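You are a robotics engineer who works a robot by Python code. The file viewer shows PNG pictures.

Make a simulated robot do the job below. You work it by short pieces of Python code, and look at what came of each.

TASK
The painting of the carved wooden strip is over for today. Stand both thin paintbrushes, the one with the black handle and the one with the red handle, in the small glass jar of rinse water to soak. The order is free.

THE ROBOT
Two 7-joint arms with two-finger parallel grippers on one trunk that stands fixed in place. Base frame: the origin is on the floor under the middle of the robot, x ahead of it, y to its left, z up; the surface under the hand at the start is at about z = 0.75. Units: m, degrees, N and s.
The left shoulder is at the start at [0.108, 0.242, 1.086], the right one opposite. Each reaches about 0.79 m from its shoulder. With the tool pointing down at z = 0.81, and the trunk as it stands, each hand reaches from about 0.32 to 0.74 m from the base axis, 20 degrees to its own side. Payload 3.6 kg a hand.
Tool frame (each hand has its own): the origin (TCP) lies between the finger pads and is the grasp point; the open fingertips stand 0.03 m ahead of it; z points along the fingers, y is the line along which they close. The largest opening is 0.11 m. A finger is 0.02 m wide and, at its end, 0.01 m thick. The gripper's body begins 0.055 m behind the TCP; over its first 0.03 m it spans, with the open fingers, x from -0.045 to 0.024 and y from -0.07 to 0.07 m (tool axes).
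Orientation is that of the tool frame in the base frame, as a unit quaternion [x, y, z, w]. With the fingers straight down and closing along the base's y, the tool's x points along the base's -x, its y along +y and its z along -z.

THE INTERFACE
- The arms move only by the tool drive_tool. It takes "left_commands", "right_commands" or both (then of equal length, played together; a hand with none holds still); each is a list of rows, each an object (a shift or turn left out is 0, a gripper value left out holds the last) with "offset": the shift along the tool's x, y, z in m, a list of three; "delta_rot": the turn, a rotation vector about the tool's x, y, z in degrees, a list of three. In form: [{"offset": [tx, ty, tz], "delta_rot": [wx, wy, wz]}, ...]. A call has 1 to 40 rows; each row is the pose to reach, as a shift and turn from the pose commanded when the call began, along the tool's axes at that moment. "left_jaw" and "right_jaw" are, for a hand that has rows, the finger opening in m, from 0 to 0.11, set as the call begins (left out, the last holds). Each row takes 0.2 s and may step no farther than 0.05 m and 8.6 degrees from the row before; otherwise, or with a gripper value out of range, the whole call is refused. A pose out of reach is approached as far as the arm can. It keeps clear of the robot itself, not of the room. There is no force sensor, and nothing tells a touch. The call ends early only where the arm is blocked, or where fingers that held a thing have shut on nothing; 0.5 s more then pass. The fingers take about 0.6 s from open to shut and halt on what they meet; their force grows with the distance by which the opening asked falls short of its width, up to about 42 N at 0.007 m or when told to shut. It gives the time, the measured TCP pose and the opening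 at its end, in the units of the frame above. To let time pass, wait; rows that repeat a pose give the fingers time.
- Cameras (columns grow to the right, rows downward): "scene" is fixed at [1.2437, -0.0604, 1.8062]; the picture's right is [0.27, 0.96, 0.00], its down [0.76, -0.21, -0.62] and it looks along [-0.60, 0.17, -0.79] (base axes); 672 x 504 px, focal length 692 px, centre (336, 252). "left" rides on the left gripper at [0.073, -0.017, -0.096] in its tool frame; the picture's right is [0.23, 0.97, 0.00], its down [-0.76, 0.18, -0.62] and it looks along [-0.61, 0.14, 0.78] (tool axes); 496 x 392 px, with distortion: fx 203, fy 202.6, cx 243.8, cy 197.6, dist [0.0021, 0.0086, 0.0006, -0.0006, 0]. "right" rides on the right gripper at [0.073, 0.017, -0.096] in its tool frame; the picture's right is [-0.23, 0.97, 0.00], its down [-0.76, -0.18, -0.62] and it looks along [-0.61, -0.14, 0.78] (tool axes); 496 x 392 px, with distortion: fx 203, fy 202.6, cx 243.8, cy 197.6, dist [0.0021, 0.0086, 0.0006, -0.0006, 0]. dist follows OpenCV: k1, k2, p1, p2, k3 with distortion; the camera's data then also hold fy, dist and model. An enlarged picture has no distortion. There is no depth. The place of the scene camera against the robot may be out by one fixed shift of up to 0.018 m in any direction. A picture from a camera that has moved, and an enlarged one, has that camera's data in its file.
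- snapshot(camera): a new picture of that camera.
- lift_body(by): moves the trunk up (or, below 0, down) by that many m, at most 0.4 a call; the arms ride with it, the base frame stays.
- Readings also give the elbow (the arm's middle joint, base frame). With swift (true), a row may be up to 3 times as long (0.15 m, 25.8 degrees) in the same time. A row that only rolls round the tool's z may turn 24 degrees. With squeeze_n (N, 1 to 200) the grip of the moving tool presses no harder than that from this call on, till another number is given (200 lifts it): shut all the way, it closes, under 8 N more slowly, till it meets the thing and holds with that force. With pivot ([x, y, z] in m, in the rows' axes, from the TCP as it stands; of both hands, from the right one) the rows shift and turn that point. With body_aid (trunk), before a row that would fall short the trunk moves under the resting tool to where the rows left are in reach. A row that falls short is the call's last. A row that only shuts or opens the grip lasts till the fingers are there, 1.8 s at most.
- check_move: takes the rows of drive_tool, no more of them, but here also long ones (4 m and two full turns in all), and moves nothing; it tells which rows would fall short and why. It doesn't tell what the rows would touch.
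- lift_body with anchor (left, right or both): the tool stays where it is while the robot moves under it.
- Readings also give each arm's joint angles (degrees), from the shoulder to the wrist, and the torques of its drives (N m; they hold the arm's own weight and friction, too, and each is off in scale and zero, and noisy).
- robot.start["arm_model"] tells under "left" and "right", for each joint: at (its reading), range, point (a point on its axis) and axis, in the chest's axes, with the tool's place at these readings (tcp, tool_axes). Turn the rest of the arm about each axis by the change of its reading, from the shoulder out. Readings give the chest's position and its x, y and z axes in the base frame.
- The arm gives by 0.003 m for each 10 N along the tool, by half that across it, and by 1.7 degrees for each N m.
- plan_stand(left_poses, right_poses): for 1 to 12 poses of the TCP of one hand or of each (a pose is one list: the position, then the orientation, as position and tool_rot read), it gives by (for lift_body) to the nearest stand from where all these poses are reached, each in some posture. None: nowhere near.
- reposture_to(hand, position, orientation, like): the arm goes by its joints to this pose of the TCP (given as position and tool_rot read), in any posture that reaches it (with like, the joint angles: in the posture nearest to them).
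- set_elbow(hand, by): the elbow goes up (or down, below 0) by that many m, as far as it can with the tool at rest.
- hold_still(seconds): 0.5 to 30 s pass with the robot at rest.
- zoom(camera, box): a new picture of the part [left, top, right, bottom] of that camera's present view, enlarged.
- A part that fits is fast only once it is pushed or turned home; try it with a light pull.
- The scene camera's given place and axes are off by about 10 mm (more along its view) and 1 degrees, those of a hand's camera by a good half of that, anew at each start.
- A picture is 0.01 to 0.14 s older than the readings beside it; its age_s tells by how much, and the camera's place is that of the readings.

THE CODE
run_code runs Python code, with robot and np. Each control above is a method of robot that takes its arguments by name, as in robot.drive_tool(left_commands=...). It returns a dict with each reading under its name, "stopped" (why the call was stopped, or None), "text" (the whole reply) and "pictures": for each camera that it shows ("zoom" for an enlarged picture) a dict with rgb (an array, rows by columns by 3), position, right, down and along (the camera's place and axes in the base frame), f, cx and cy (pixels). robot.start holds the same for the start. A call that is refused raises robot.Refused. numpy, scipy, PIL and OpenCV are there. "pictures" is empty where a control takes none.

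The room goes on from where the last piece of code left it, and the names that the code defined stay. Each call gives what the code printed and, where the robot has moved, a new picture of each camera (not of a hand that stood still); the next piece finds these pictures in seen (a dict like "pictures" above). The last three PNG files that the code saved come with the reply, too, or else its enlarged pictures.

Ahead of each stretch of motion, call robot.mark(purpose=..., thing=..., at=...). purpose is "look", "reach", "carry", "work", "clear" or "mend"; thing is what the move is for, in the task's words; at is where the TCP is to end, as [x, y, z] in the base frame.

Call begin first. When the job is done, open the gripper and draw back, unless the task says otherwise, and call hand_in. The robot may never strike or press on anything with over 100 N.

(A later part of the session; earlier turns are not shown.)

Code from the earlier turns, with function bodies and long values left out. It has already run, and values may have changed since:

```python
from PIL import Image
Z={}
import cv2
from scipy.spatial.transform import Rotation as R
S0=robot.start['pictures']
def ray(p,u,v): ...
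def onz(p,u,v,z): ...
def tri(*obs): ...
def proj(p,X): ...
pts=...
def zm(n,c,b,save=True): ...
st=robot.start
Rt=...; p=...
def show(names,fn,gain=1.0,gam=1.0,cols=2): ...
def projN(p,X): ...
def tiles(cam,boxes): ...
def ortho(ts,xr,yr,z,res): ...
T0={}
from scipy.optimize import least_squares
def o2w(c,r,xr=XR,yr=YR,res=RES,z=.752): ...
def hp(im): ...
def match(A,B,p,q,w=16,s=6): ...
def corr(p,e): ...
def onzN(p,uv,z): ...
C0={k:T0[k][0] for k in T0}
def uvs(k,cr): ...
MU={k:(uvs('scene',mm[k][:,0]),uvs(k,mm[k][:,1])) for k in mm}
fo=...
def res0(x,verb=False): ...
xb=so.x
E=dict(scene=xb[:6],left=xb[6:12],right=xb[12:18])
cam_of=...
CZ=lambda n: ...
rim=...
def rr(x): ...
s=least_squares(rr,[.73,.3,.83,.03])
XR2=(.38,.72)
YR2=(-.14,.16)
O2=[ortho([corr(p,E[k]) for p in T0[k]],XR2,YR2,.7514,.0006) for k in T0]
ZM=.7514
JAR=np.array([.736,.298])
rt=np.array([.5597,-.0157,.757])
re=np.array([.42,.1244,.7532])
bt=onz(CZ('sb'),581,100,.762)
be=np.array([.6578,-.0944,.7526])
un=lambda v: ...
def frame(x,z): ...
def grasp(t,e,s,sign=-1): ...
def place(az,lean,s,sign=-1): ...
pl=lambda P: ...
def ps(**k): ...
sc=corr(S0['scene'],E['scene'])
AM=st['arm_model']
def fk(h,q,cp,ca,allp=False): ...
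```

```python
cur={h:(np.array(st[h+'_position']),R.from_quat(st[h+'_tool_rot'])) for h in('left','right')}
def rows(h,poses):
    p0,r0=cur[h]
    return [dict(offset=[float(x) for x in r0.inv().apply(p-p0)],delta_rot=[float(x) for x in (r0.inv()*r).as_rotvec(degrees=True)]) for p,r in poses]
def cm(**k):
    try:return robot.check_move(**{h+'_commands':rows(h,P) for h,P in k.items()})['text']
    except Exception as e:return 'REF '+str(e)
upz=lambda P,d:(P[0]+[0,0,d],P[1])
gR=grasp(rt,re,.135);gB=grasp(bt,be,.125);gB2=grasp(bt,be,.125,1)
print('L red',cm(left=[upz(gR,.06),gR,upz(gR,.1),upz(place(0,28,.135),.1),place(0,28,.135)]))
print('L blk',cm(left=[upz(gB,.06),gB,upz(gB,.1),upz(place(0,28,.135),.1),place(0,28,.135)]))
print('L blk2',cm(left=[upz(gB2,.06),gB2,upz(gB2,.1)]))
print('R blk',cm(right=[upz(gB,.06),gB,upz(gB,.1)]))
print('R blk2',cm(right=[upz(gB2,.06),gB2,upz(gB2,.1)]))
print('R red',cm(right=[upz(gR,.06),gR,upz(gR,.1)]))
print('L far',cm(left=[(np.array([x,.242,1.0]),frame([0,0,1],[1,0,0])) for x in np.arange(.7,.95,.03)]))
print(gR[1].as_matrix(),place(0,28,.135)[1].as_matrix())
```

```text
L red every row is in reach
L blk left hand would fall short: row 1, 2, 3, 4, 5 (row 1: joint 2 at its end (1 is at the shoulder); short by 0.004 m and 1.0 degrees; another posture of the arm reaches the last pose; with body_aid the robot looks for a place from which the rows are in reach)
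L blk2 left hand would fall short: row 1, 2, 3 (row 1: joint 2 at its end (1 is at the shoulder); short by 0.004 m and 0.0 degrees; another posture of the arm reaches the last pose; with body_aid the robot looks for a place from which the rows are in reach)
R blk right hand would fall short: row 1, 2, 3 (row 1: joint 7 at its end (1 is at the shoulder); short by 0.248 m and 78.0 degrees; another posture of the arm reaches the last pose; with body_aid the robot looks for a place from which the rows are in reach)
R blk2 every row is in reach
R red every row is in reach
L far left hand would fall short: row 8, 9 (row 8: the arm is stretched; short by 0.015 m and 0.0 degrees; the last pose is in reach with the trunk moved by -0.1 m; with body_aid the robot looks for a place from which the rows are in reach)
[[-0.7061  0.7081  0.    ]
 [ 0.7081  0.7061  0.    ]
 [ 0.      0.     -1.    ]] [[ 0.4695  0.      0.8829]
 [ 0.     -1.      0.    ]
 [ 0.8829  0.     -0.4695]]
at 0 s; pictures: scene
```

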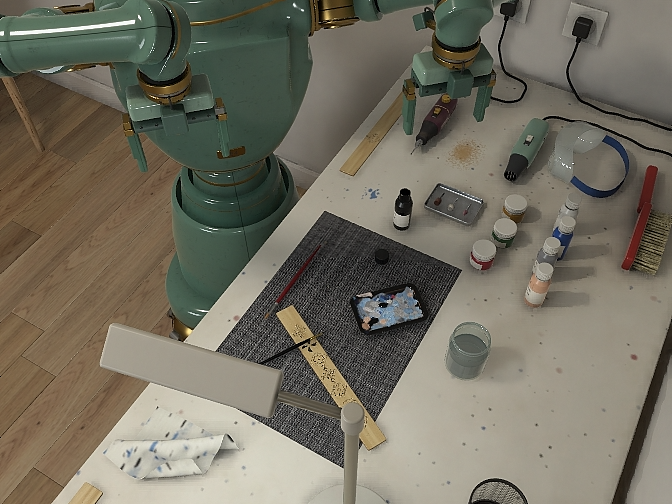

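```python
def chest(by):
    L=.0896/.2476;c=(L*.9689+by)/L;s=np.sqrt(1-c*c)
    return [L*s,0,1.0907+by],[[c,0,-s],[0,1,0],[s,0,c]]
def ik(h,P,q0,ch,w=.002):
    lo,hi=np.array(AM[h]['range']).T
    def f(q):
        p,r=fk(h,q,*ch);return np.r_[(p-P[0])*1000,(r*P[1].inv()).as_rotvec()*300,w*(q-q0)]
    s=least_squares(f,np.clip(q0,lo+.01,hi-.01),bounds=(lo,hi),max_nfev=60);return s.x,np.linalg.norm(s.fun[:6])
from scipy.spatial.transform import Slerp
def lin(A,B,n):
    sl=Slerp([0,1],R.concatenate([A[1],B[1]]));return [(A[0]+(B[0]-A[0])*t,sl(t)) for t in np.arange(1,n+1)/n]
seq=[upz(gR,.06),gR,upz(gR,.1),upz(place(10,28,.135),.1),place(10,28,.135),upz(gB,.08),gB,upz(gB,.1),upz(place(-10,28,.125),.1),place(-10,28,.125)]
print(cm(left=seq))
for by in(0,-.04,-.08):
    q=np.array(st['left_joint angles']);A=cur['left'];print(by,chest(by)[0])
    for B in seq:
        em=0
        for P in lin(A,B,4):q,e=ik('left',P,q,chest(by),.02);em=max(em,e)
        print('  ',np.round(q),round(em,1),fk('left',q,*chest(by),True)[2][3]);A=B
```

```text
left hand would fall short: row 6, 7, 8, 9 (row 6: the arm is stretched; short by 0.207 m and 153.0 degrees; another posture of the arm reaches the last pose; with body_aid the robot looks for a place from which the rows are in reach)
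0 [np.float64(0.08954666032459682), 0, 1.0907]
   [  95.   28.  -89.  109.  116. -109.   72.] 0.0 [0.3943 0.3607 1.0391]
   [  87.   27.  -90.  106.  106. -105.   68.] 0.0 [0.3859 0.3573 0.9982]
   [ 101.   28.  -88.  110.  123. -111.   73.] 0.0 [0.3972 0.3615 1.0687]
   [107.  44. -95.  85.  52. -64. -90.] 0.0 [0.3521 0.4381 1.0958]
   [ 97.  42. -97.  81.  37. -57. -82.] 0.0 [0.3558 0.43   1.0487]
   [  89.  -14.  -53.   37.   90. -123. -172.] 16.3 [0.3995 0.1434 1.0249]
   [  83.   -9.  -66.   43.   90. -110. -172.] 34.8 [0.3957 0.1642 0.9881]
   [  91.  -15.  -50.   34.   90. -125. -172.] 28.2 [0.3997 0.1375 1.0369]
   [  64.   27.  -18.   85.   54.  -75. -153.] 0.0 [0.3403 0.3777 0.9255]
   [  54.   27.  -19.   80.   47.  -58. -160.] 0.0 [0.3117 0.3728 0.8872]
-0.04 [np.float64(0.18565608288435032), 0, 1.0507]
   [ 132.   28. -103.  130.  121.  -93.   83.] 1.0 [0.4871 0.3625 1.0905]
   [ 123.   27. -107.  128.  109.  -91.   84.] 0.0 [0.4929 0.3587 1.0444]
   [ 138.   28. -100.  129.  129.  -95.   82.] 0.0 [0.4794 0.3651 1.1194]
   [ 134.   57. -100.  111.   60.  -78.  -80.] 0.0 [0.3939 0.4861 1.0823]
   [ 123.   56. -104.  110.   43.  -73.  -71.] 0.0 [0.4009 0.484  1.041 ]
   [ 127.    1.  -98.   71.  131. -103. -157.] 0.0 [0.5133 0.22   1.0728]
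   [ 119.    1. -101.   69.  120.  -95. -160.] 0.0 [0.5141 0.2159 1.024 ]
   [ 130.    1.  -97.   70.  133. -104. -156.] 0.0 [0.5117 0.2197 1.0851]
   [ 118.   64.  -81.  110.   63.  -57. -114.] 0.0 [0.3642 0.5099 1.0386]
   [ 105.   64.  -83.  109.   42.  -48. -106.] 0.0 [0.3618 0.5081 0.9997]
-0.08 [np.float64(0.24024520359131593), 0, 1.0107]
   [ 144.   27.  -93.  139.  130. -100.   97.] 61.2 [0.5388 0.3582 1.0605]
   [ 135.   26.  -99.  139.  117. -100.   98.] 0.0 [0.5467 0.3548 1.0099]
   [ 150.   28.  -89.  137.  140. -102.   95.] 0.0 [0.529  0.3614 1.0908]
   [ 112.   55.  -49.  121.   70. -108.  -87.] 0.1 [0.4449 0.4859 0.9494]
   [ 98.  58. -53. 124.  51. -94. -86.] 0.0 [0.4177 0.4948 0.9111]
   [ 128.    4.  -75.   85.  132. -131. -129.] 0.0 [0.5678 0.2338 0.985 ]
   [ 116.    4.  -76.   86.  118. -127. -134.] 0.0 [0.5588 0.2348 0.9225]
   [ 131.    4.  -76.   84.  136. -131. -129.] 0.0 [0.568  0.2331 1.002 ]
   [  98.   60.  -33.  121.   75.  -85. -118.] 0.0 [0.411  0.5028 0.9237]
   [  81.   61.  -34.  122.   56.  -69. -119.] 0.0 [0.3769 0.5077 0.8865]
at 0 s; pictures: scene
```

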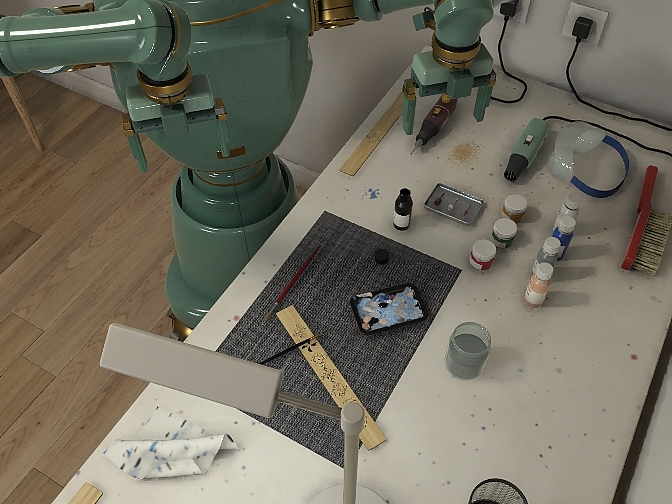

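```python
r=robot.plan_stand(left_poses=[pl(p) for p in seq]);print({k:v for k,v in r.items() if k!='pictures'})
r=robot.plan_stand(left_poses=[pl(gB)]);print({k:v for k,v in r.items() if k!='pictures'})
for z in(.85,1.05):
  for x in np.arange(.9,1.15,.03):
    print(z,round(x,2),cm(left=[(np.array([.7,.242,z]),frame([0,0,1],[1,0,0])),(np.array([x,.242,z]),frame([0,0,1],[1,0,0]))])[34:190])
```

```text
{'stopped': None, 'text': 'by: -0.1', 'by': -0.1}
{'stopped': None, 'text': 'by: -0.1', 'by': -0.1}
0.85 0.9 (row 2: the arm is stretched; short by 0.045 m and 0.0 degrees; the last pose is in reach with the trunk moved by -0.15 m; with body_aid the robot looks for
0.85 0.93 (row 2: the arm is stretched; short by 0.076 m and 0.0 degrees; the last pose is in reach with the trunk moved by -0.2 m; with body_aid the robot looks for 
0.85 0.96 (row 2: the arm is stretched; short by 0.106 m and 0.0 degrees; the last pose is in reach with the trunk moved by -0.15 m; with body_aid the robot looks for
0.85 0.99 (row 2: the arm is stretched; short by 0.136 m and 0.0 degrees; the last pose is in reach with the trunk moved by -0.2 m; with body_aid the robot looks for 
0.85 1.02 (row 2: the arm is stretched; short by 0.166 m and 0.0 degrees; no clear posture reaches the last pose from here; with body_aid the robot looks for a place 
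0.85 1.05 (row 2: the arm is stretched; short by 0.196 m and 0.0 degrees; no clear posture reaches the last pose from here; with body_aid the robot looks for a place 
0.85 1.08 (row 2: the arm is stretched; short by 0.226 m and 0.0 degrees; no clear posture reaches the last pose from here; with body_aid the robot looks for a place 
0.85 1.11 (row 2: the arm is stretched; short by 0.256 m and 0.0 degrees; no clear posture reaches the last pose from here; with body_aid the robot looks for a place 
0.85 1.14 (row 2: the arm is stretched; short by 0.286 m and 0.0 degrees; no clear posture reaches the last pose from here; with body_aid the robot looks for a place 
1.05 0.9 
1.05 0.93 (row 2: the arm is stretched; short by 0.028 m and 0.0 degrees; the last pose is in reach with the trunk moved by -0.1 m; with body_aid the robot looks for 
1.05 0.96 (row 2: the arm is stretched; short by 0.058 m and 0.0 degrees; the last pose is in reach with the trunk moved by -0.2 m; with body_aid the robot looks for 
1.05 0.99 (row 2: the arm is stretched; short by 0.089 m and 0.0 degrees; no clear posture reaches the last pose from here; with body_aid the robot looks for a place 
1.05 1.02 (row 2: the arm is stretched; short by 0.118 m and 0.0 degrees; no clear posture reaches the last pose from here; with body_aid the robot looks for a place 
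1.05 1.05 (row 2: the arm is stretched; short by 0.148 m and 0.0 degrees; no clear posture reaches the last pose from here; with body_aid the robot looks for a place 
1.05 1.08 (row 2: the arm is stretched; short by 0.178 m and 0.0 degrees; no clear posture reaches the last pose from here; with body_aid the robot looks for a place 
1.05 1.11 (row 2: the arm is stretched; short by 0.208 m and 0.0 degrees; no clear posture reaches the last pose from here; with body_aid the robot looks for a place 
1.05 1.14 (row 2: the arm is stretched; short by 0.238 m and 0.0 degrees; no clear posture reaches the last pose from here; with body_aid the robot looks for a place
at 0 s; pictures: scene
```

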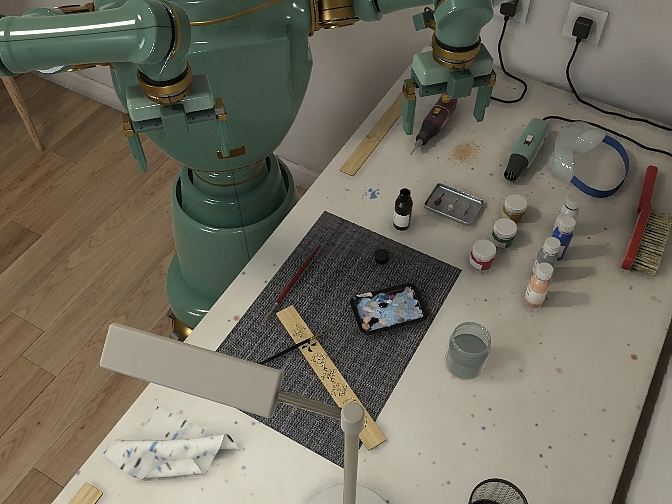

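```python
def chest2(by):
    a=np.radians(14.3-by*90);c,s=np.cos(a),np.sin(a);return [.362*s,0,1.0907+by],[[c,0,-s],[0,1,0],[s,0,c]]
for by in(-.07,-.1,-.13):
    q=np.array(st['left_joint angles']);A=cur['left'];print(by,chest2(by)[0])
    for B in seq:
        em=0
        for P in lin(A,B,4):q,e=ik('left',P,q,chest2(by),.02);em=max(em,e)
        print('  ',np.round(q),round(em,1),fk('left',q,*chest2(by),True)[2][3]);A=B
print([onz(sc,u,v,.751) for u,v in((183,342),(300,199),(400,77))])
zm('chest','scene',[110,0,420,300]);
```

```text
-0.07 [np.float64(0.12736667672250207), 0, 1.0207]
   [ 128.   27. -105.  118.  128.  -92.   70.] 0.1 [0.4247 0.3602 1.0925]
   [ 120.   27. -108.  118.  117.  -88.   70.] 0.0 [0.4345 0.3565 1.052 ]
   [ 133.   28. -103.  117.  135.  -95.   69.] 0.0 [0.4158 0.3616 1.1177]
   [ 127.   49. -101.   95.   64.  -71.  -89.] 0.0 [0.3658 0.4564 1.0732]
   [ 116.   49. -104.   96.   48.  -65.  -79.] 0.0 [0.3719 0.4576 1.0294]
   [ 117.   -6.  -95.   47.  134. -110. -168.] 0.0 [0.4506 0.1775 1.0456]
   [ 109.   -7.  -96.   47.  124. -101. -172.] 0.0 [0.4517 0.1768 1.    ]
   [ 119.   -7.  -93.   46.  136. -113. -167.] 0.0 [0.449  0.1755 1.0552]
   [ 109.   55.  -77.   95.   70.  -57. -125.] 0.0 [0.3475 0.4811 1.0144]
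   [  97.   55.  -78.   95.   53.  -46. -119.] 0.0 [0.3414 0.4825 0.972 ]
-0.1 [np.float64(0.1431874719277933), 0, 0.9907]
   [ 137.   27. -106.  121.  133.  -90.   70.] 23.6 [0.4287 0.3602 1.0947]
   [ 130.   26. -109.  122.  122.  -86.   72.] 0.0 [0.4434 0.3561 1.056 ]
   [ 142.   28. -104.  119.  141.  -94.   69.] 0.0 [0.4171 0.3618 1.1179]
   [131.  50. -97.  97.  68. -76. -91.] 0.0 [0.3733 0.4626 1.0484]
   [ 121.   51. -100.  100.   53.  -70.  -81.] 0.0 [0.3768 0.4676 1.0062]
   [ 123.   -4.  -93.   53.  137. -113. -162.] 0.0 [0.4659 0.1898 1.0331]
   [ 115.   -4.  -95.   55.  127. -104. -166.] 0.0 [0.4706 0.1935 0.9881]
   [ 125.   -5.  -93.   52.  140. -116. -162.] 0.0 [0.4634 0.1868 1.0442]
   [ 115.   57.  -76.   97.   74.  -62. -124.] 0.0 [0.3562 0.4863 0.9964]
   [ 103.   58.  -78.  100.   57.  -51. -118.] 0.0 [0.348  0.4914 0.9557]
-0.13 [np.float64(0.158690355137646), 0, 0.9607]
   [ 147.   27. -106.  123.  139.  -89.   69.] 50.8 [0.4287 0.3602 1.0949]
   [ 139.   26. -110.  125.  127.  -84.   72.] 0.0 [0.4479 0.3555 1.059 ]
   [ 152.   28. -104.  120.  148.  -94.   68.] 0.0 [0.4151 0.3618 1.1156]
   [135.  51. -92.  99.  73. -81. -92.] 0.0 [0.3827 0.4666 1.0223]
   [125.  54. -96. 104.  58. -75. -83.] 0.0 [0.3828 0.4754 0.9809]
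   [ 128.   -3.  -91.   57.  141. -117. -157.] 0.0 [0.4792 0.1981 1.0189]
   [ 120.   -1.  -93.   61.  130. -109. -160.] 0.0 [0.4867 0.2054 0.9726]
   [ 131.   -3.  -91.   56.  144. -120. -157.] 0.0 [0.4759 0.1943 1.0303]
   [ 120.   57.  -73.   99.   79.  -67. -124.] 0.0 [0.3671 0.4891 0.9739]
   [ 108.   60.  -76.  104.   62.  -56. -119.] 0.0 [0.3553 0.4979 0.9342]
[array([ 0.5642, -0.1647,  0.751 ]), array([0.2876, 0.1148, 0.751 ]), array([-0.0366,  0.4428,  0.751 ])]
at 0 s; pictures: chest.png
```

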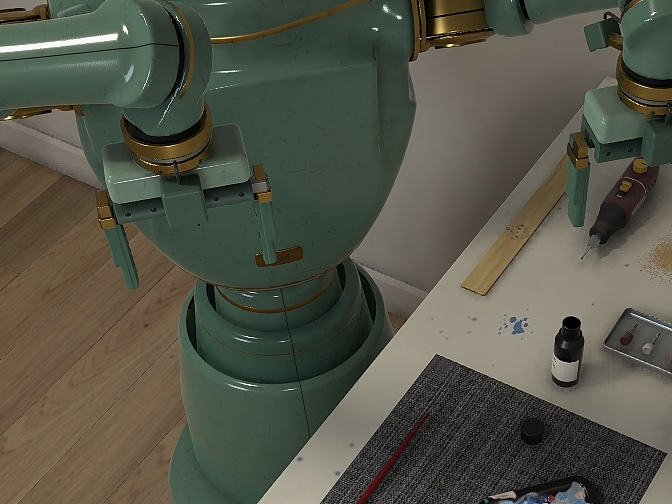

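```python
def upd(r):
    global last;last=r
    for h in('left','right'):
        if h+'_position' in r: cur[h]=(np.array(r[h+'_position']),R.from_quat(r[h+'_tool_rot']))
    print(r['text'])
robot.mark(purpose='reach',thing='paintbrush with the red handle',at=[float(x) for x in gR[0]])
upd(robot.lift_body(by=-.1,anchor='right'))
print(cm(left=seq))
```

```text
time_s: 2.2
left_position: [0.4685, 0.323, 0.989]
left_tool_rot: [0.003, 1.0, 0.0, 0.001]
left_grip_width: 0.1099
left_joint angles: [169.2, 62.6, -121.2, 113.0, 164.0, -124.9, 89.5]
left_joint torques: [9.14, -6.94, 5.65, -2.35, -0.05, 0.1, -0.19]
left_elbow: [0.2565, 0.5077, 1.1145]
right_position: [0.4657, -0.0891, 1.1182]
right_tool_rot: [0.003, 1.0, 0.0, 0.0]
right_grip_width: 0.1101
right_joint angles: [159.9, 22.7, -92.6, 86.8, -97.1, 136.6, -161.0]
right_joint torques: [11.55, 0.34, 4.77, -3.46, 0.1, -0.12, 0.02]
right_elbow: [0.3547, -0.3353, 1.204]
trunk travel left (down, up): [-0.104, 0.659]
chest position: [0.1361, 0.0008, 0.9891]
chest axes: [[0.9272, -0.0001, -0.3745], [0.0, 1.0, -0.0001], [0.3745, 0.0001, 0.9272]]
left hand would fall short: row 6, 7, 8, 9, 10 (row 6: joint 2, 6 at its end (1 is at the shoulder); short by 0.181 m and 134.0 degrees; another posture of the arm reaches the last pose; with body_aid the robot looks for a place from which the rows are in reach)
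at 2 s; pictures: scene, left
```

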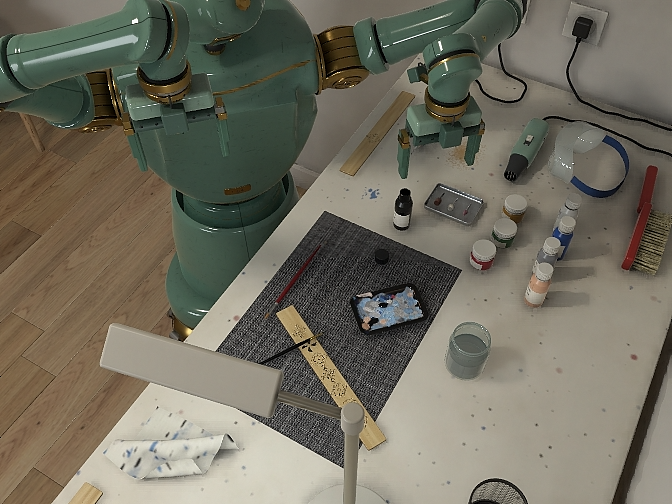

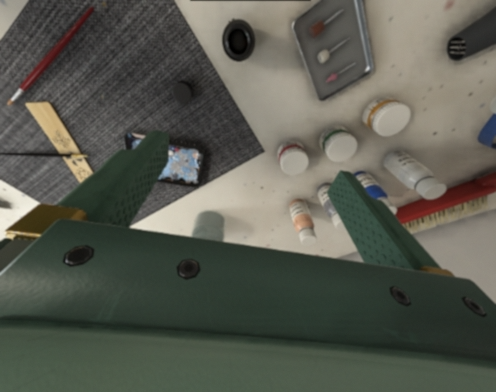

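```python
def timed(f,ds=.04,da=8.0,ease=(1,1)):
    # f(t)->pose, t in 0..1; rows evenly spaced in the limiting measure, gentle at both ends
    ts=np.linspace(0,1,400);P=[f(t) for t in ts]
    c=np.r_[0,np.cumsum([max(np.linalg.norm(b[0]-a[0])/ds,np.degrees((a[1].inv()*b[1]).magnitude())/da)+1e-9 for a,b in zip(P,P[1:])])]
    n=2
    while True:
        w=np.ones(n)
        if ease[0]:w[0]*=.5
        if ease[1]:w[-1]*=.35;w[-2]*=.7
        if w.sum()>=c[-1]:break
        n+=1
    return [f(min(1,t)) for t in np.interp(np.cumsum(w)/w.sum()*c[-1],c,ts)]
from math import comb
def bez(ps,t):n=len(ps)-1;return sum(comb(n,i)*t**i*(1-t)**(n-i)*np.array(p,float) for i,p in enumerate(ps))
def slp(a,b,t):return a*R.from_rotvec((a.inv()*b).as_rotvec()*float(np.clip(t,0,1)))
def go(poses,**k):
    r=robot.drive_tool(left_commands=rows('left',poses),**k);upd(r)
    print('stopped',r['stopped'],'err',cur['left'][0]-poses[-1][0],(cur['left'][1]*poses[-1][1].inv()).as_rotvec(degrees=True));return r
SR=.125;gR=grasp(rt,re,SR);A=cur['left'];B=upz(gR,.03)
path=timed(lambda t:(bez([A[0],[.47,.16,.94],B[0]+[0,0,.07],B[0]],t),slp(A[1],B[1],t/.85)))
print(len(path),cm(left=path+[gR]))
robot.mark(purpose='reach',thing='paintbrush with the red handle',at=[float(x) for x in gR[0]])
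if cm(left=path).startswith('every'):go(path,left_jaw=.03)
```

```text
10 every row is in reach
time_s: 4.8
left_position: [0.4699, 0.0704, 0.811]
left_tool_rot: [0.384, 0.923, 0.001, 0.0]
left_grip_width: 0.0302
left_joint angles: [122.1, 27.0, -97.0, 117.8, 128.2, -101.1, 76.0]
left_joint torques: [14.54, 0.96, 6.19, -0.09, -0.05, 0.04, -0.19]
left_elbow: [0.4389, 0.3565, 1.0305]
right_position: [0.4666, -0.0903, 1.1166]
right_tool_rot: [0.003, 1.0, 0.0, -0.001]
right_grip_width: 0.1101
right_joint angles: [159.7, 22.8, -92.5, 86.9, -97.1, 136.4, -160.9]
right_joint torques: [11.8, 0.3, 4.99, -3.6, 0.1, -0.1, 0.04]
right_elbow: [0.3552, -0.3352, 1.2023]
left joints allow a turn about the tool's z of: [290.0, -150.0]
trunk travel left (down, up): [-0.104, 0.659]
chest position: [0.1361, 0.0006, 0.9894]
chest axes: [[0.9274, 0.0, -0.3741], [0.0, 1.0, 0.0001], [0.3741, -0.0001, 0.9274]]
stopped None err [-0.0016 -0.0024 -0.0009] [ 0.1059 -0.0439 -0.0961]
at 5 s; pictures: scene, left
```

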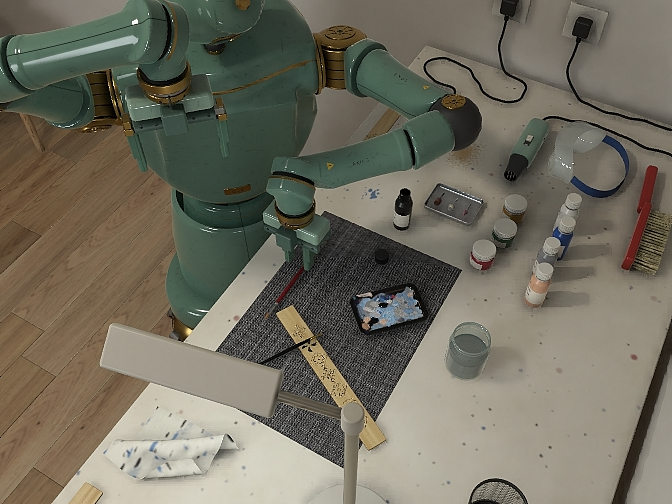

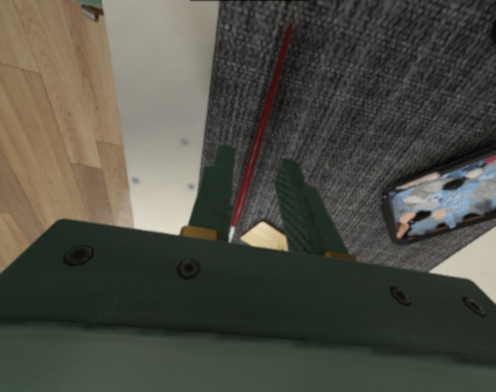

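```python
def matchk(xr,yr,boxes,res=.0004):
    ts=[corr(p,E['left']) for p in tiles('left',boxes)]
    a=ortho([corr(p,E['scene']) for p in T0['scene']],xr,yr,ZM,res);b=ortho(ts,xr,yr,ZM,res)
    Ga,Gb=hp(a),hp(b);L=[]
    for c in range(30,a.shape[1]-30,20):
        for r in range(30,a.shape[0]-30,20):
            pa=a[r-16:r+17,c-16:c+17].astype(float)
            if not(45<pa.mean()<90 and np.abs(pa[...,0]-pa[...,2]).max()<25):continue
            q=match(Ga,Gb,np.array([c,r]),np.array([c,r]),s=12)
            if q is not None:L.append([(c,r),q])
    L=np.array(L,float);M,m=cv2.estimateAffinePartial2D(L[:,0],L[:,1],ransacReprojThreshold=1.2)
    L=L[m.ravel()>0];s=np.hypot(M[0,0],M[0,1]);h=ts[0]['position'][2]-ZM
    print('n',len(L),'scale',s,'mat z',ts[0]['position'][2]-h/s,'shift xy',(L[:,1]-L[:,0]).mean(0)[::-1]*res,'rot',np.degrees(M[1,0]))
    Image.fromarray(np.hstack([a,b])).save('m.png')
matchk((.38,.62),(-.04,.22),[[150,0,330,140],[260,0,440,140],[150,100,330,240],[260,100,440,240]])
p=corr(zm('n1','left',[150,10,370,250]),E['left'])
print(proj(p,re),proj(p,[.5314,.0119,.7571]))
P,Rt=cur['left'];print([proj(p,P+Rt.apply([.0096,s*.0151,.0298])) for s in(-1,1)])
```

```text
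Traceback (most recent call last):
  File "code17", line 16, in <module>
    matchk((.38,.62),(-.04,.22),[[150,0,330,140],[260,0,440,140],[150,100,330,240],[260,100,440,240]])
    ~~~~~~^^^^^^^^^^^^^^^^^^^^^^^^^^^^^^^^^^^^^^^^^^^^^^^^^^^^^^^^^^^^^^^^^^^^^^^^^^^^^^^^^^^^^^^^^^^^
  File "code17", line 12, in matchk
    L=np.array(L,float);M,m=cv2.estimateAffinePartial2D(L[:,0],L[:,1],ransacReprojThreshold=1.2)
                            ~~~~~~~~~~~~~~~~~~~~~~~~~~~^^^^^^^^^^^^^^^^^^^^^^^^^^^^^^^^^^^^^^^^^
cv2.error: OpenCV(4.12.0) /io/opencv/modules/calib3d/src/ptsetreg.cpp:1108: error: (-215:Assertion failed) count >= 0 && to.checkVector(2) == count in function 'estimateAffinePartial2D'
at 5 s; pictures: 152_zoom.png, 153_zoom.png, 154_zoom.png
```

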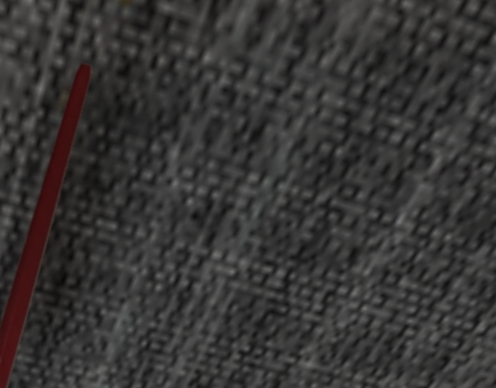

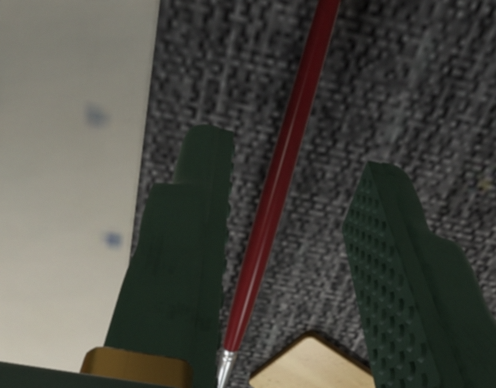

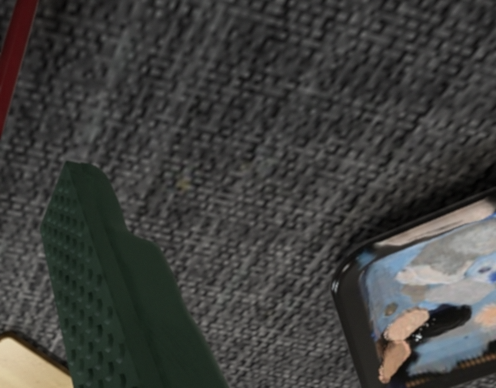

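```python
def matchk(xr,yr,boxes,res=.0004):
    ts=[corr(p,E['left']) for p in tiles('left',boxes)]
    a=ortho([corr(p,E['scene']) for p in T0['scene']],xr,yr,ZM,res);b=ortho(ts,xr,yr,ZM,res)
    Image.fromarray(np.hstack([a,b])).save('m.png')
    Ga,Gb=hp(a),hp(b);L=[]
    for c in range(30,a.shape[1]-30,20):
        for r in range(30,a.shape[0]-30,20):
            pa=a[r-16:r+17,c-16:c+17].astype(float)
            if not(45<pa.mean()<90 and np.abs(pa[...,0]-pa[...,2]).max()<25):continue
            q=match(Ga,Gb,np.array([c,r]),np.array([c,r]),s=12)
            if q is not None:L.append([(c,r),q])
    L=np.array(L,np.float32);M,m=cv2.estimateAffinePartial2D(L[:,0].copy(),L[:,1].copy(),ransacReprojThreshold=1.2)
    L=L[m.ravel()>0];s=np.hypot(M[0,0],M[0,1]);h=ts[0]['position'][2]-ZM
    print('n',len(L),'scale',s,'mat z',ts[0]['position'][2]-h/s,'shift xy',(L[:,1]-L[:,0]).mean(0)[::-1]*res,'rot',np.degrees(M[1,0]))
matchk((.38,.62),(-.04,.22),[[150,0,330,140],[260,0,440,140],[150,100,330,240],[260,100,440,240]])
p=corr(zm('n1','left',[150,10,370,250]),E['left'])
print(proj(p,re),proj(p,[.5314,.0119,.7571]))
P,Rt=cur['left'];print([proj(p,P+Rt.apply([.0096,s*.0151,.0298])) for s in(-1,1)])
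```

```text
n 195 scale 0.9850716644029283 mat z 0.749173217896501 shift xy [-0.0033  0.0007] rot 0.0360560983323008
[298.846   32.0653] [205.6316 353.7689]
[array([207.4513, 226.5017]), array([282.3214, 242.6906])]
at 5 s; pictures: m.png, n1.png
```

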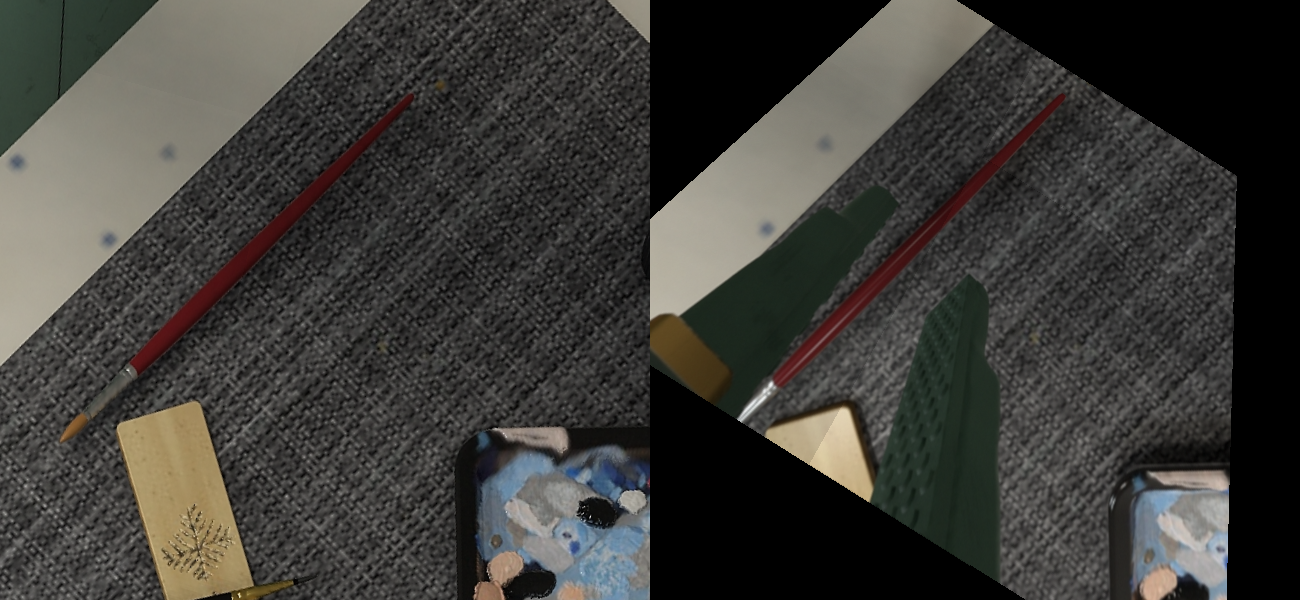

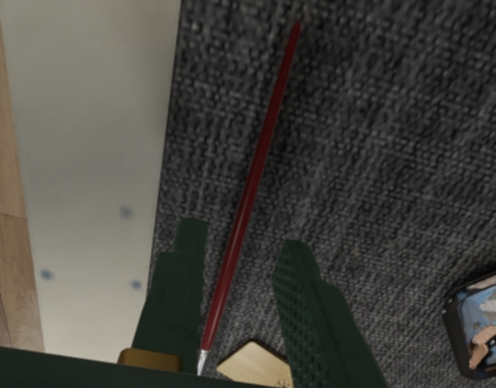

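```python
p0=zm('n2','left',[210,125,310,205]);p=corr(p0,E['left'])
print(Rt.inv().apply(p0['position']-P),Rt.inv().apply([p0['right'],p0['down'],p0['along']]))
print([proj(p,P+Rt.apply([sx*.0096,s*.0151,.0298])) for s in(-1,1) for sx in(1,-1)])
show(['n2'],'a.png',1.3,.6,1)
a=S0['left']['rgb'];b=seen['left']['rgb'] if 'left' in seen else robot.snapshot(camera='left')['pictures']['left']['rgb']
Image.fromarray(cv2.resize((255*(((a/2+b/2)[100:300,60:420])/255)**.6).astype(np.uint8),None,fx=3,fy=3)).save('b.png')
zm('n3','scene',[250,200,350,290]);show(['n3'],'n3.png',1.2,.7,1)
print([proj(corr(Z['n3'],E['scene']),P+Rt.apply([sx*.0096,s*.0151,.0298])) for s in(-1,1) for sx in(1,-1)])
```

```text
[ 0.0729 -0.0156 -0.0972] [[ 0.2272  0.9738  0.0002]
 [-0.7627  0.178  -0.6219]
 [-0.6056  0.1411  0.7832]]
[array([126.7746, 124.5857]), array([ 99.1581, 248.9257]), array([350.2252, 172.9014]), array([305.2502, 289.625 ])]
[array([308.2402, 311.2375]), array([277.8733, 350.8012]), array([385.2424, 346.5195]), array([355.2721, 386.6529])]
at 5 s; pictures: a.png, b.png, n3.png
```

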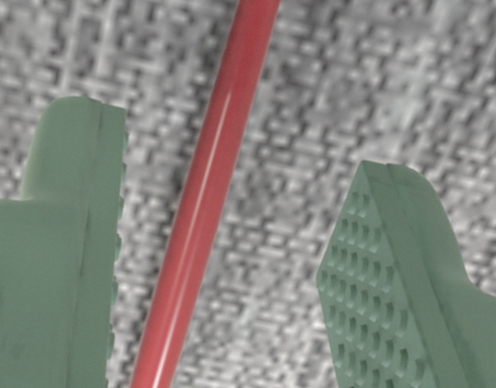

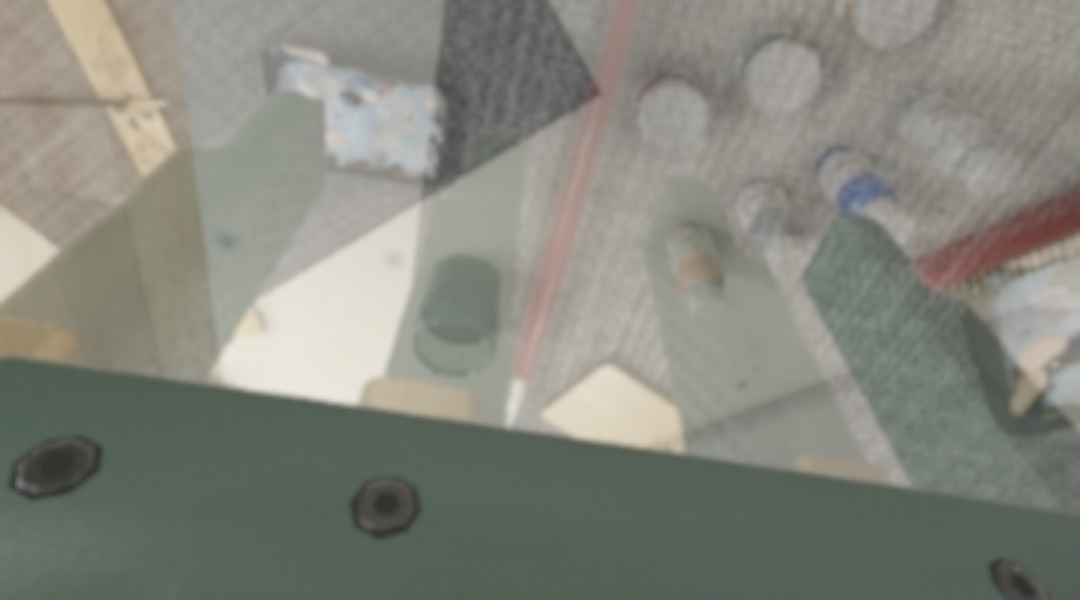

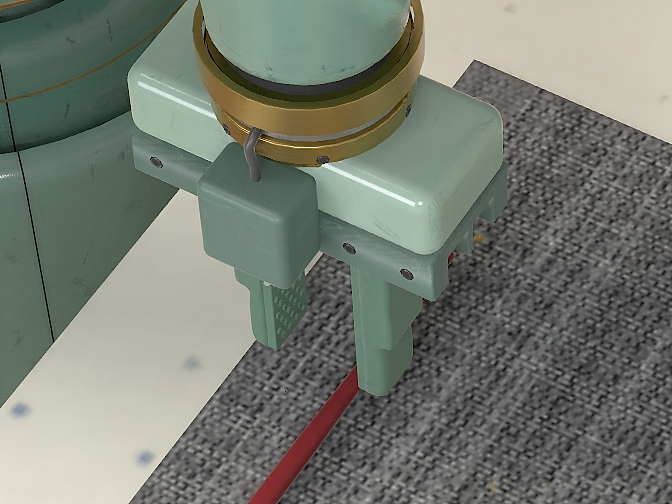

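```python
def matchraw(xr,yr,boxes,res=.0004,Es=None):
    raw=tiles('left',boxes);ts=[corr(p,E['left']) for p in raw];ss=[corr(p,E['scene']) for p in T0['scene']]
    a=ortho(ss,xr,yr,ZM,res);b=ortho(ts,xr,yr,ZM,res);Image.fromarray(np.hstack([a,b])).save('m.png')
    Ga,Gb=hp(a),hp(b);L=[]
    for c in range(30,a.shape[1]-30,20):
        for r in range(30,a.shape[0]-30,20):
            pa=a[r-16:r+17,c-16:c+17].astype(float)
            if not(45<pa.mean()<90 and np.abs(pa[...,0]-pa[...,2]).max()<25):continue
            q=match(Ga,Gb,np.array([c,r]),np.array([c,r]),s=14)
            if q is not None:L.append([(c,r),q])
    L=np.array(L,np.float32);M,m=cv2.findHomography(L[:,0].copy(),L[:,1].copy(),cv2.RANSAC,1.0);L=L[m.ravel()>0]
    W=lambda cr:np.array([o2w(c,r,xr,yr,res,ZM) for c,r in cr])
    return raw[0],projN(ss[0],W(L[:,0]))[0],projN(ts[0],W(L[:,1]))[0]
N1=matchraw((.38,.62),(-.04,.22),[[150,0,330,140],[260,0,440,140],[150,100,330,240],[260,100,440,240]])
pose0={h:(np.array(st[h+'_position']),R.from_quat(st[h+'_tool_rot'])) for h in('left','right')};pose1=cur['left']
NOM={h:(pose0[h][1].inv().apply(S0[h]['position']-pose0[h][0]),R.from_matrix(pose0[h][1].inv().apply([S0[h]['right'],S0[h]['down'],S0[h]['along']]).T)) for h in pose0}
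def hcam(p,h,pose,e):
    B=(pose[1]*NOM[h][1]*R.from_rotvec(e[3:6])).as_matrix();q=dict(p)
    q.update(position=pose[0]+pose[1].apply(NOM[h][0]+NOM[h][1].apply(e[:3])),right=B[:,0],down=B[:,1],along=B[:,2]);return q
dp=lambda P,d:(P[0]+d[:3],R.from_rotvec(d[3:6])*P[1])
def res1(x,verb=False):
    Ee=dict(scene=x[:6],left=x[6:12],right=x[12:18]);zm_,hw,rec=x[18:21];r=[]
    PP=dict(left=dp(pose0['left'],x[21:27]),right=dp(pose0['right'],x[27:33]));P1=dp(pose1,x[33:39])
    cam=lambda c,p,P:corr(p,Ee[c]) if c=='scene' else hcam(p,c,P,Ee[c])
    obs=[(c,n,PP[h],sx,sy,.055,u,v) for c,n,h,sx,sy,u,v in fo]+[('left','n2',P1,1,-1,.015,126,108),('left','n2',P1,1,1,.015,362,160),('left','n2',P1,-1,1,.015,316,281),('scene','n3',P1,-1,-1,.015,276,349),('scene','n3',P1,-1,1,.015,359,388)]
    for c,n,P,sx,sy,o,u,v in obs:
        d=proj(cam(c,Z[n],P),P[0]+P[1].apply([sx*hw,sy*(o+rec),.03]))-[u,v];r+=list(d/2)
        if verb:print(n,d)
    for U,cc in((MU['left'],cam('left',C0['left'],PP['left'])),(MU['right'],cam('right',C0['right'],PP['right'])),(N1[1:],cam('left',N1[0],P1))):
        d=(onzN(corr(C0['scene'],Ee['scene']),U[0],zm_)-onzN(cc,U[1],zm_))[:,:2];r+=list(d.ravel()/.0005)
        if verb:print(d.std(0))
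    r+=list(x[:6]/[.012,.012,.016,.012,.012,.012])+list(x[6:18]/np.tile([.004,.004,.007,.007,.007,.007],2))+list(x[21:39]/np.tile([.001]*3+[.002]*3,3))+[(hw-.01)/.001]
    return np.array(r)
so=least_squares(res1,np.r_[xb[:18],ZM,.0096,.0008,np.zeros(18)],x_scale=.01);x1=so.x;res1(x1,True)
print(x1[:18].reshape(3,6),x1[18:21],x1[21:].reshape(3,6))
print('true tcp',dp(pose1,x1[33:39])[0],'gap tip-mat',dp(pose1,x1[33:39])[0][2]-.03-x1[18])
E1=dict(scene=x1[:6],left=x1[6:12],right=x1[12:18]);PP=dict(left=dp(pose0['left'],x1[21:27]),right=dp(pose0['right'],x1[27:33]))
CZ=lambda n:corr(Z[n],E1['scene']) if cam_of[n]=='scene' else hcam(Z[n],cam_of[n],PP[cam_of[n]],E1[cam_of[n]])
for k,o in pts.items():print(k,tri(*[(CZ(a),u,v) for a,u,v in o]))
s=least_squares(rr,[.73,.3,.83,.03]);print('rim',s.x)
```

```text
lf1 [0.4403 0.7518]
lf1 [-0.0466 -1.0713]
lf2 [ 0.7016 -0.7361]
lf2 [-1.1349  3.383 ]
rf1 [-1.3354  0.2105]
rf1 [0.7929 1.238 ]
rf2 [1.1152 1.0528]
rf2 [-0.6305 -1.8991]
gl [-1.2865  0.4   ]
gl [-0.2238  0.0783]
gl [-0.9864  0.5042]
gr [-0.1769  0.096 ]
gr [1.5442 0.1143]
n2 [0.2244 0.4336]
n2 [ 0.0906 -0.715 ]
n2 [-0.222  -2.2143]
n3 [0.7182 0.6678]
n3 [-0.5867 -0.7924]
[0.0001 0.0001]
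[0.0001 0.0001]
[0. 0.]
[[-0.0115  0.0021 -0.0087 -0.     -0.0035 -0.0019]
 [-0.0085 -0.0006  0.0106  0.0073 -0.0005  0.0013]
 [ 0.004   0.0025 -0.0067 -0.0095  0.0097 -0.0002]] [0.7504 0.0098 0.001 ] [[ 0.0002  0.0007  0.0001 -0.     -0.0004 -0.0001]
 [-0.0005 -0.0006 -0.0008  0.0008 -0.0009 -0.0001]
 [ 0.0003  0.      0.0007  0.0005  0.001   0.001 ]]
true tcp [0.4702 0.0704 0.8117] gap tip-mat 0.031336434518347
red tip (array([ 0.5593, -0.0164,  0.7562]), [0.0002, 0.0008, 0.0008])
red end (array([0.4193, 0.1245, 0.7523]), [0.0005, 0.0005, 0.0004])
red ferr (array([0.531 , 0.0114, 0.7561]), [0.0007, 0.0007, 0.0001])
blk tip (array([0.619 , 0.0756, 0.7603]), [0.0, 0.0])
blk end (array([ 0.6579, -0.0958,  0.7512]), [0.0003, 0.0003])
blk ferr (array([0.6241, 0.0512, 0.7607]), [0.0012, 0.0012])
strip c1 (array([0.5509, 0.0056, 0.7542]), [0.0001, 0.0003, 0.0002])
strip c2 (array([0.5421, 0.0383, 0.7538]), [0.0005, 0.0008, 0.0005])
pinkdot (array([ 0.5392, -0.0656,  0.7494]), [0.0004, 0.0004, 0.0001])
bluedot (array([0.4737, 0.003 , 0.7495]), [0.0002, 0.0002, 0.0002])
bluedot2 (array([ 0.4456, -0.0364,  0.7602]), [0.0049, 0.0037, 0.0045])
rim [0.7371 0.298  0.8329 0.0316]
at 5 s; pictures: m.png
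```

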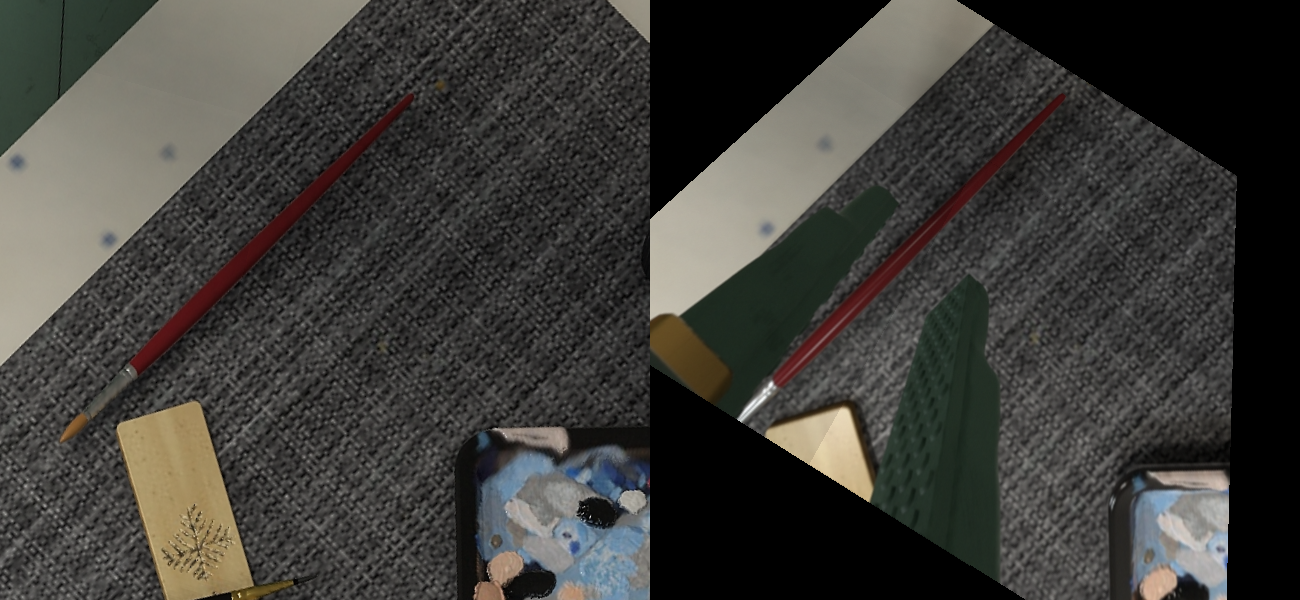

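```python
ZM=.7504;E=E1;JAR=np.array([.7371,.298]);ZR=.8329
rt=np.array([.5593,-.0164,.7562]);re=np.array([.4193,.1245,.7523])
bt=onz(CZ('sb'),581,100,.761);be=np.array([.6579,-.0958,.7518])
cur['left']=dp(pose1,x1[33:39])
gR=grasp(rt,re,SR);A=cur['left']
robot.mark(purpose='reach',thing='paintbrush with the red handle',at=[float(x) for x in gR[0]])
go([(A[0]+(gR[0]-A[0])*t,gR[1]) for t in(.45,.85,1)])
r=robot.drive_tool(left_commands=[{}],left_jaw=0,squeeze_n=15);upd(r)
zm('n4','left',[200,110,320,250]);zm('n5','scene',[250,220,350,320]);show(['n4'],'n4.png',1.2,.65,1)
```

```text
time_s: 5.8
left_position: [0.4712, 0.0741, 0.781]
left_tool_rot: [0.384, 0.923, 0.001, 0.0]
left_grip_width: 0.0302
left_joint angles: [118.0, 27.3, -98.6, 117.9, 122.5, -99.2, 75.4]
left_joint torques: [13.37, -0.27, 5.84, 0.25, 0.07, 0.08, -0.23]
left_elbow: [0.4414, 0.3586, 1.0107]
right_position: [0.4666, -0.0901, 1.1164]
right_tool_rot: [0.003, 1.0, 0.0, -0.001]
right_grip_width: 0.1101
right_joint angles: [159.6, 22.8, -92.5, 86.9, -97.1, 136.4, -160.9]
right_joint torques: [12.02, 0.58, 4.82, -3.68, 0.11, -0.08, 0.02]
right_elbow: [0.3552, -0.3352, 1.2023]
left joints allow a turn about the tool's z of: [280.0, -140.0]
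trunk travel left (down, up): [-0.104, 0.659]
chest position: [0.1361, 0.0007, 0.9895]
chest axes: [[0.9274, 0.0, -0.3741], [0.0, 1.0, 0.0], [0.3741, 0.0, 0.9274]]
stopped None err [-0.      0.0018  0.0001] [ 0.1058 -0.044   0.0056]
time_s: 8.2
left_position: [0.4713, 0.0743, 0.781]
left_tool_rot: [0.383, 0.924, -0.001, -0.001]
left_grip_width: 0.0055
left_joint angles: [117.9, 27.5, -98.5, 117.9, 122.5, -99.1, 75.1]
left_joint torques: [13.75, 0.04, 5.79, 0.28, -0.11, -0.06, -0.18]
left_elbow: [0.4412, 0.3581, 1.0085]
right_position: [0.4667, -0.0902, 1.1163]
right_tool_rot: [0.003, 1.0, 0.0, -0.001]
right_grip_width: 0.1101
right_joint angles: [159.6, 22.8, -92.5, 86.9, -97.1, 136.4, -160.9]
right_joint torques: [12.46, 0.35, 4.91, -3.78, 0.09, -0.07, -0.01]
right_elbow: [0.3552, -0.3352, 1.2023]
left joints allow a turn about the tool's z of: [280.0, -140.0]
trunk travel left (down, up): [-0.104, 0.659]
chest position: [0.1361, 0.0007, 0.9894]
chest axes: [[0.9274, 0.0, -0.3742], [0.0, 1.0, 0.0], [0.3742, 0.0, 0.9274]]
at 8 s; pictures: scene, left, n5.png, n4.png
```

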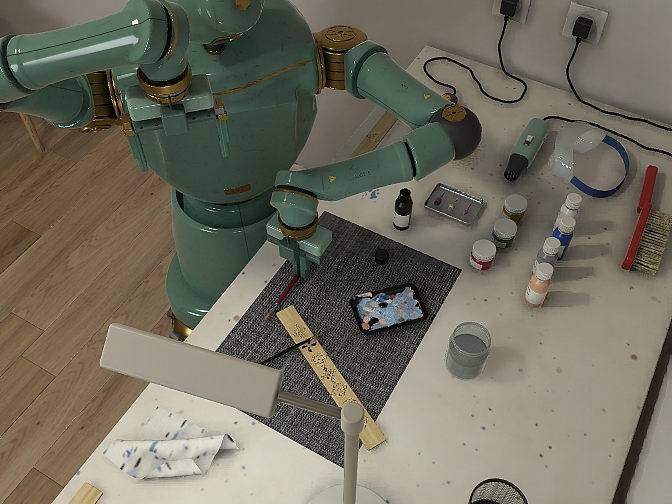

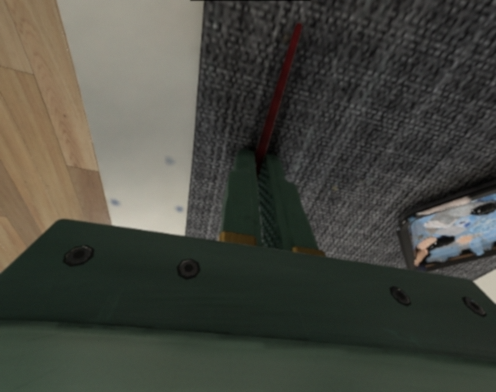

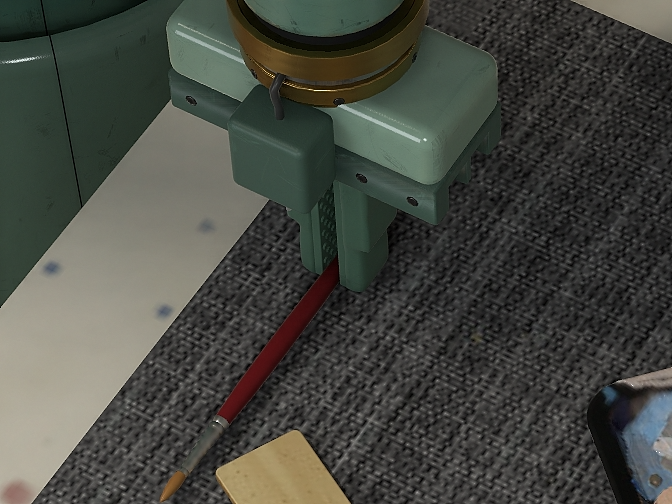

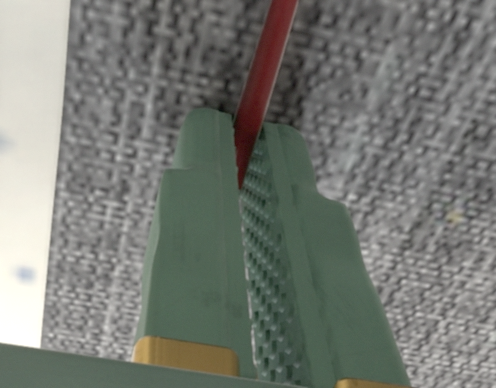

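```python
A=cur['left']
tipw=onz(corr(Z['n5'],E['scene']),160,501,.7562)
tipT=A[1].inv().apply(tipw-A[0]);print(tipT);tipT[1]=0
upT=un([.1985,0,.0039])
def posefor(tip,az,lean,tipT,upT,haz=None):
    hv=lambda a:np.array([np.cos(np.radians(a)),np.sin(np.radians(a)),0]);l=np.radians(lean)
    up=hv(az)*np.sin(l)+np.array([0,0,np.cos(l)]);z=hv(az if haz is None else haz);z=un(z-up*(z@up))
    zt=un(np.array([0,0,1.])-upT*upT[2])
    Rr=frame(up,z)*frame(upT,zt).inv();return np.array(tip)-Rr.apply(tipT),Rr
AZ=35;e1=np.array([np.cos(np.radians(AZ)),np.sin(np.radians(AZ)),0])
pre=posefor(np.r_[JAR,ZR+.022],AZ,28,tipT,upT);fin=posefor(np.r_[JAR,.758]-.022*e1,AZ,30,tipT,upT)
def sm(t,a,b):t=np.clip((t-a)/(b-a),0,1);return t*t*(3-2*t)
path=timed(lambda t:(bez([A[0],A[0]+[0,0,.16],pre[0]+[-.06,-.04,.07],pre[0]],t),slp(A[1],pre[1],sm(t,.08,.95))))
for p,r_ in path:print(p,p+r_.apply(tipT),p+r_.apply([0,0,-.19]))
c=cm(left=path+[fin]);print(c)
robot.mark(purpose='carry',thing='paintbrush with the red handle',at=[float(x) for x in fin[0]])
```

```text
[-0.1272 -0.001   0.0247]
[0.4724 0.0753 0.7999] [ 0.5622 -0.0148  0.7751] [0.4729 0.0755 0.9899]
[0.4807 0.0825 0.8361] [ 0.5697 -0.0082  0.8107] [0.4811 0.0812 1.0261]
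[0.4955 0.0952 0.8686] [0.5784 0.0003 0.8386] [0.4945 0.0839 1.0582]
[0.5129 0.1102 0.8946] [0.5861 0.01   0.8573] [0.5086 0.0837 1.0827]
[0.5291 0.1241 0.9136] [0.592  0.0203 0.8683] [0.5199 0.0829 1.0988]
[0.5446 0.1374 0.9289] [0.5971 0.0317 0.8754] [0.5291 0.0824 1.1101]
[0.56   0.1505 0.9419] [0.6019 0.0447 0.88  ] [0.5368 0.0827 1.1179]
[0.5752 0.1635 0.9532] [0.6068 0.0593 0.8829] [0.5431 0.0843 1.1229]
[0.5906 0.1765 0.9631] [0.612  0.0757 0.8846] [0.5485 0.0874 1.1256]
[0.606  0.1896 0.9719] [0.6179 0.0939 0.8854] [0.5531 0.0923 1.1263]
[0.6217 0.2028 0.9797] [0.6247 0.1138 0.8856] [0.5573 0.0992 1.1254]
[0.6377 0.2162 0.9864] [0.6327 0.1354 0.8853] [0.5613 0.1083 1.1229]
[0.6543 0.23   0.9922] [0.6421 0.1587 0.8847] [0.5656 0.1198 1.119 ]
[0.6717 0.2444 0.9968] [0.6535 0.1837 0.8838] [0.5706 0.1339 1.1138]
[0.6902 0.2596 1.    ] [0.6672 0.2107 0.8823] [0.577  0.151  1.1072]
[0.7111 0.2765 1.0011] [0.6846 0.24   0.8797] [0.5861 0.1718 1.0986]
[0.7378 0.2976 0.9972] [0.7091 0.2736 0.8731] [0.6019 0.1984 1.0856]
[0.7575 0.3123 0.9875] [0.7284 0.292  0.8629] [0.6187 0.2151 1.0734]
[0.7662 0.3184 0.9795] [0.7371 0.298  0.8549] [0.6274 0.2212 1.0654]
every row is in reach
at 8 s; pictures: scene
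```

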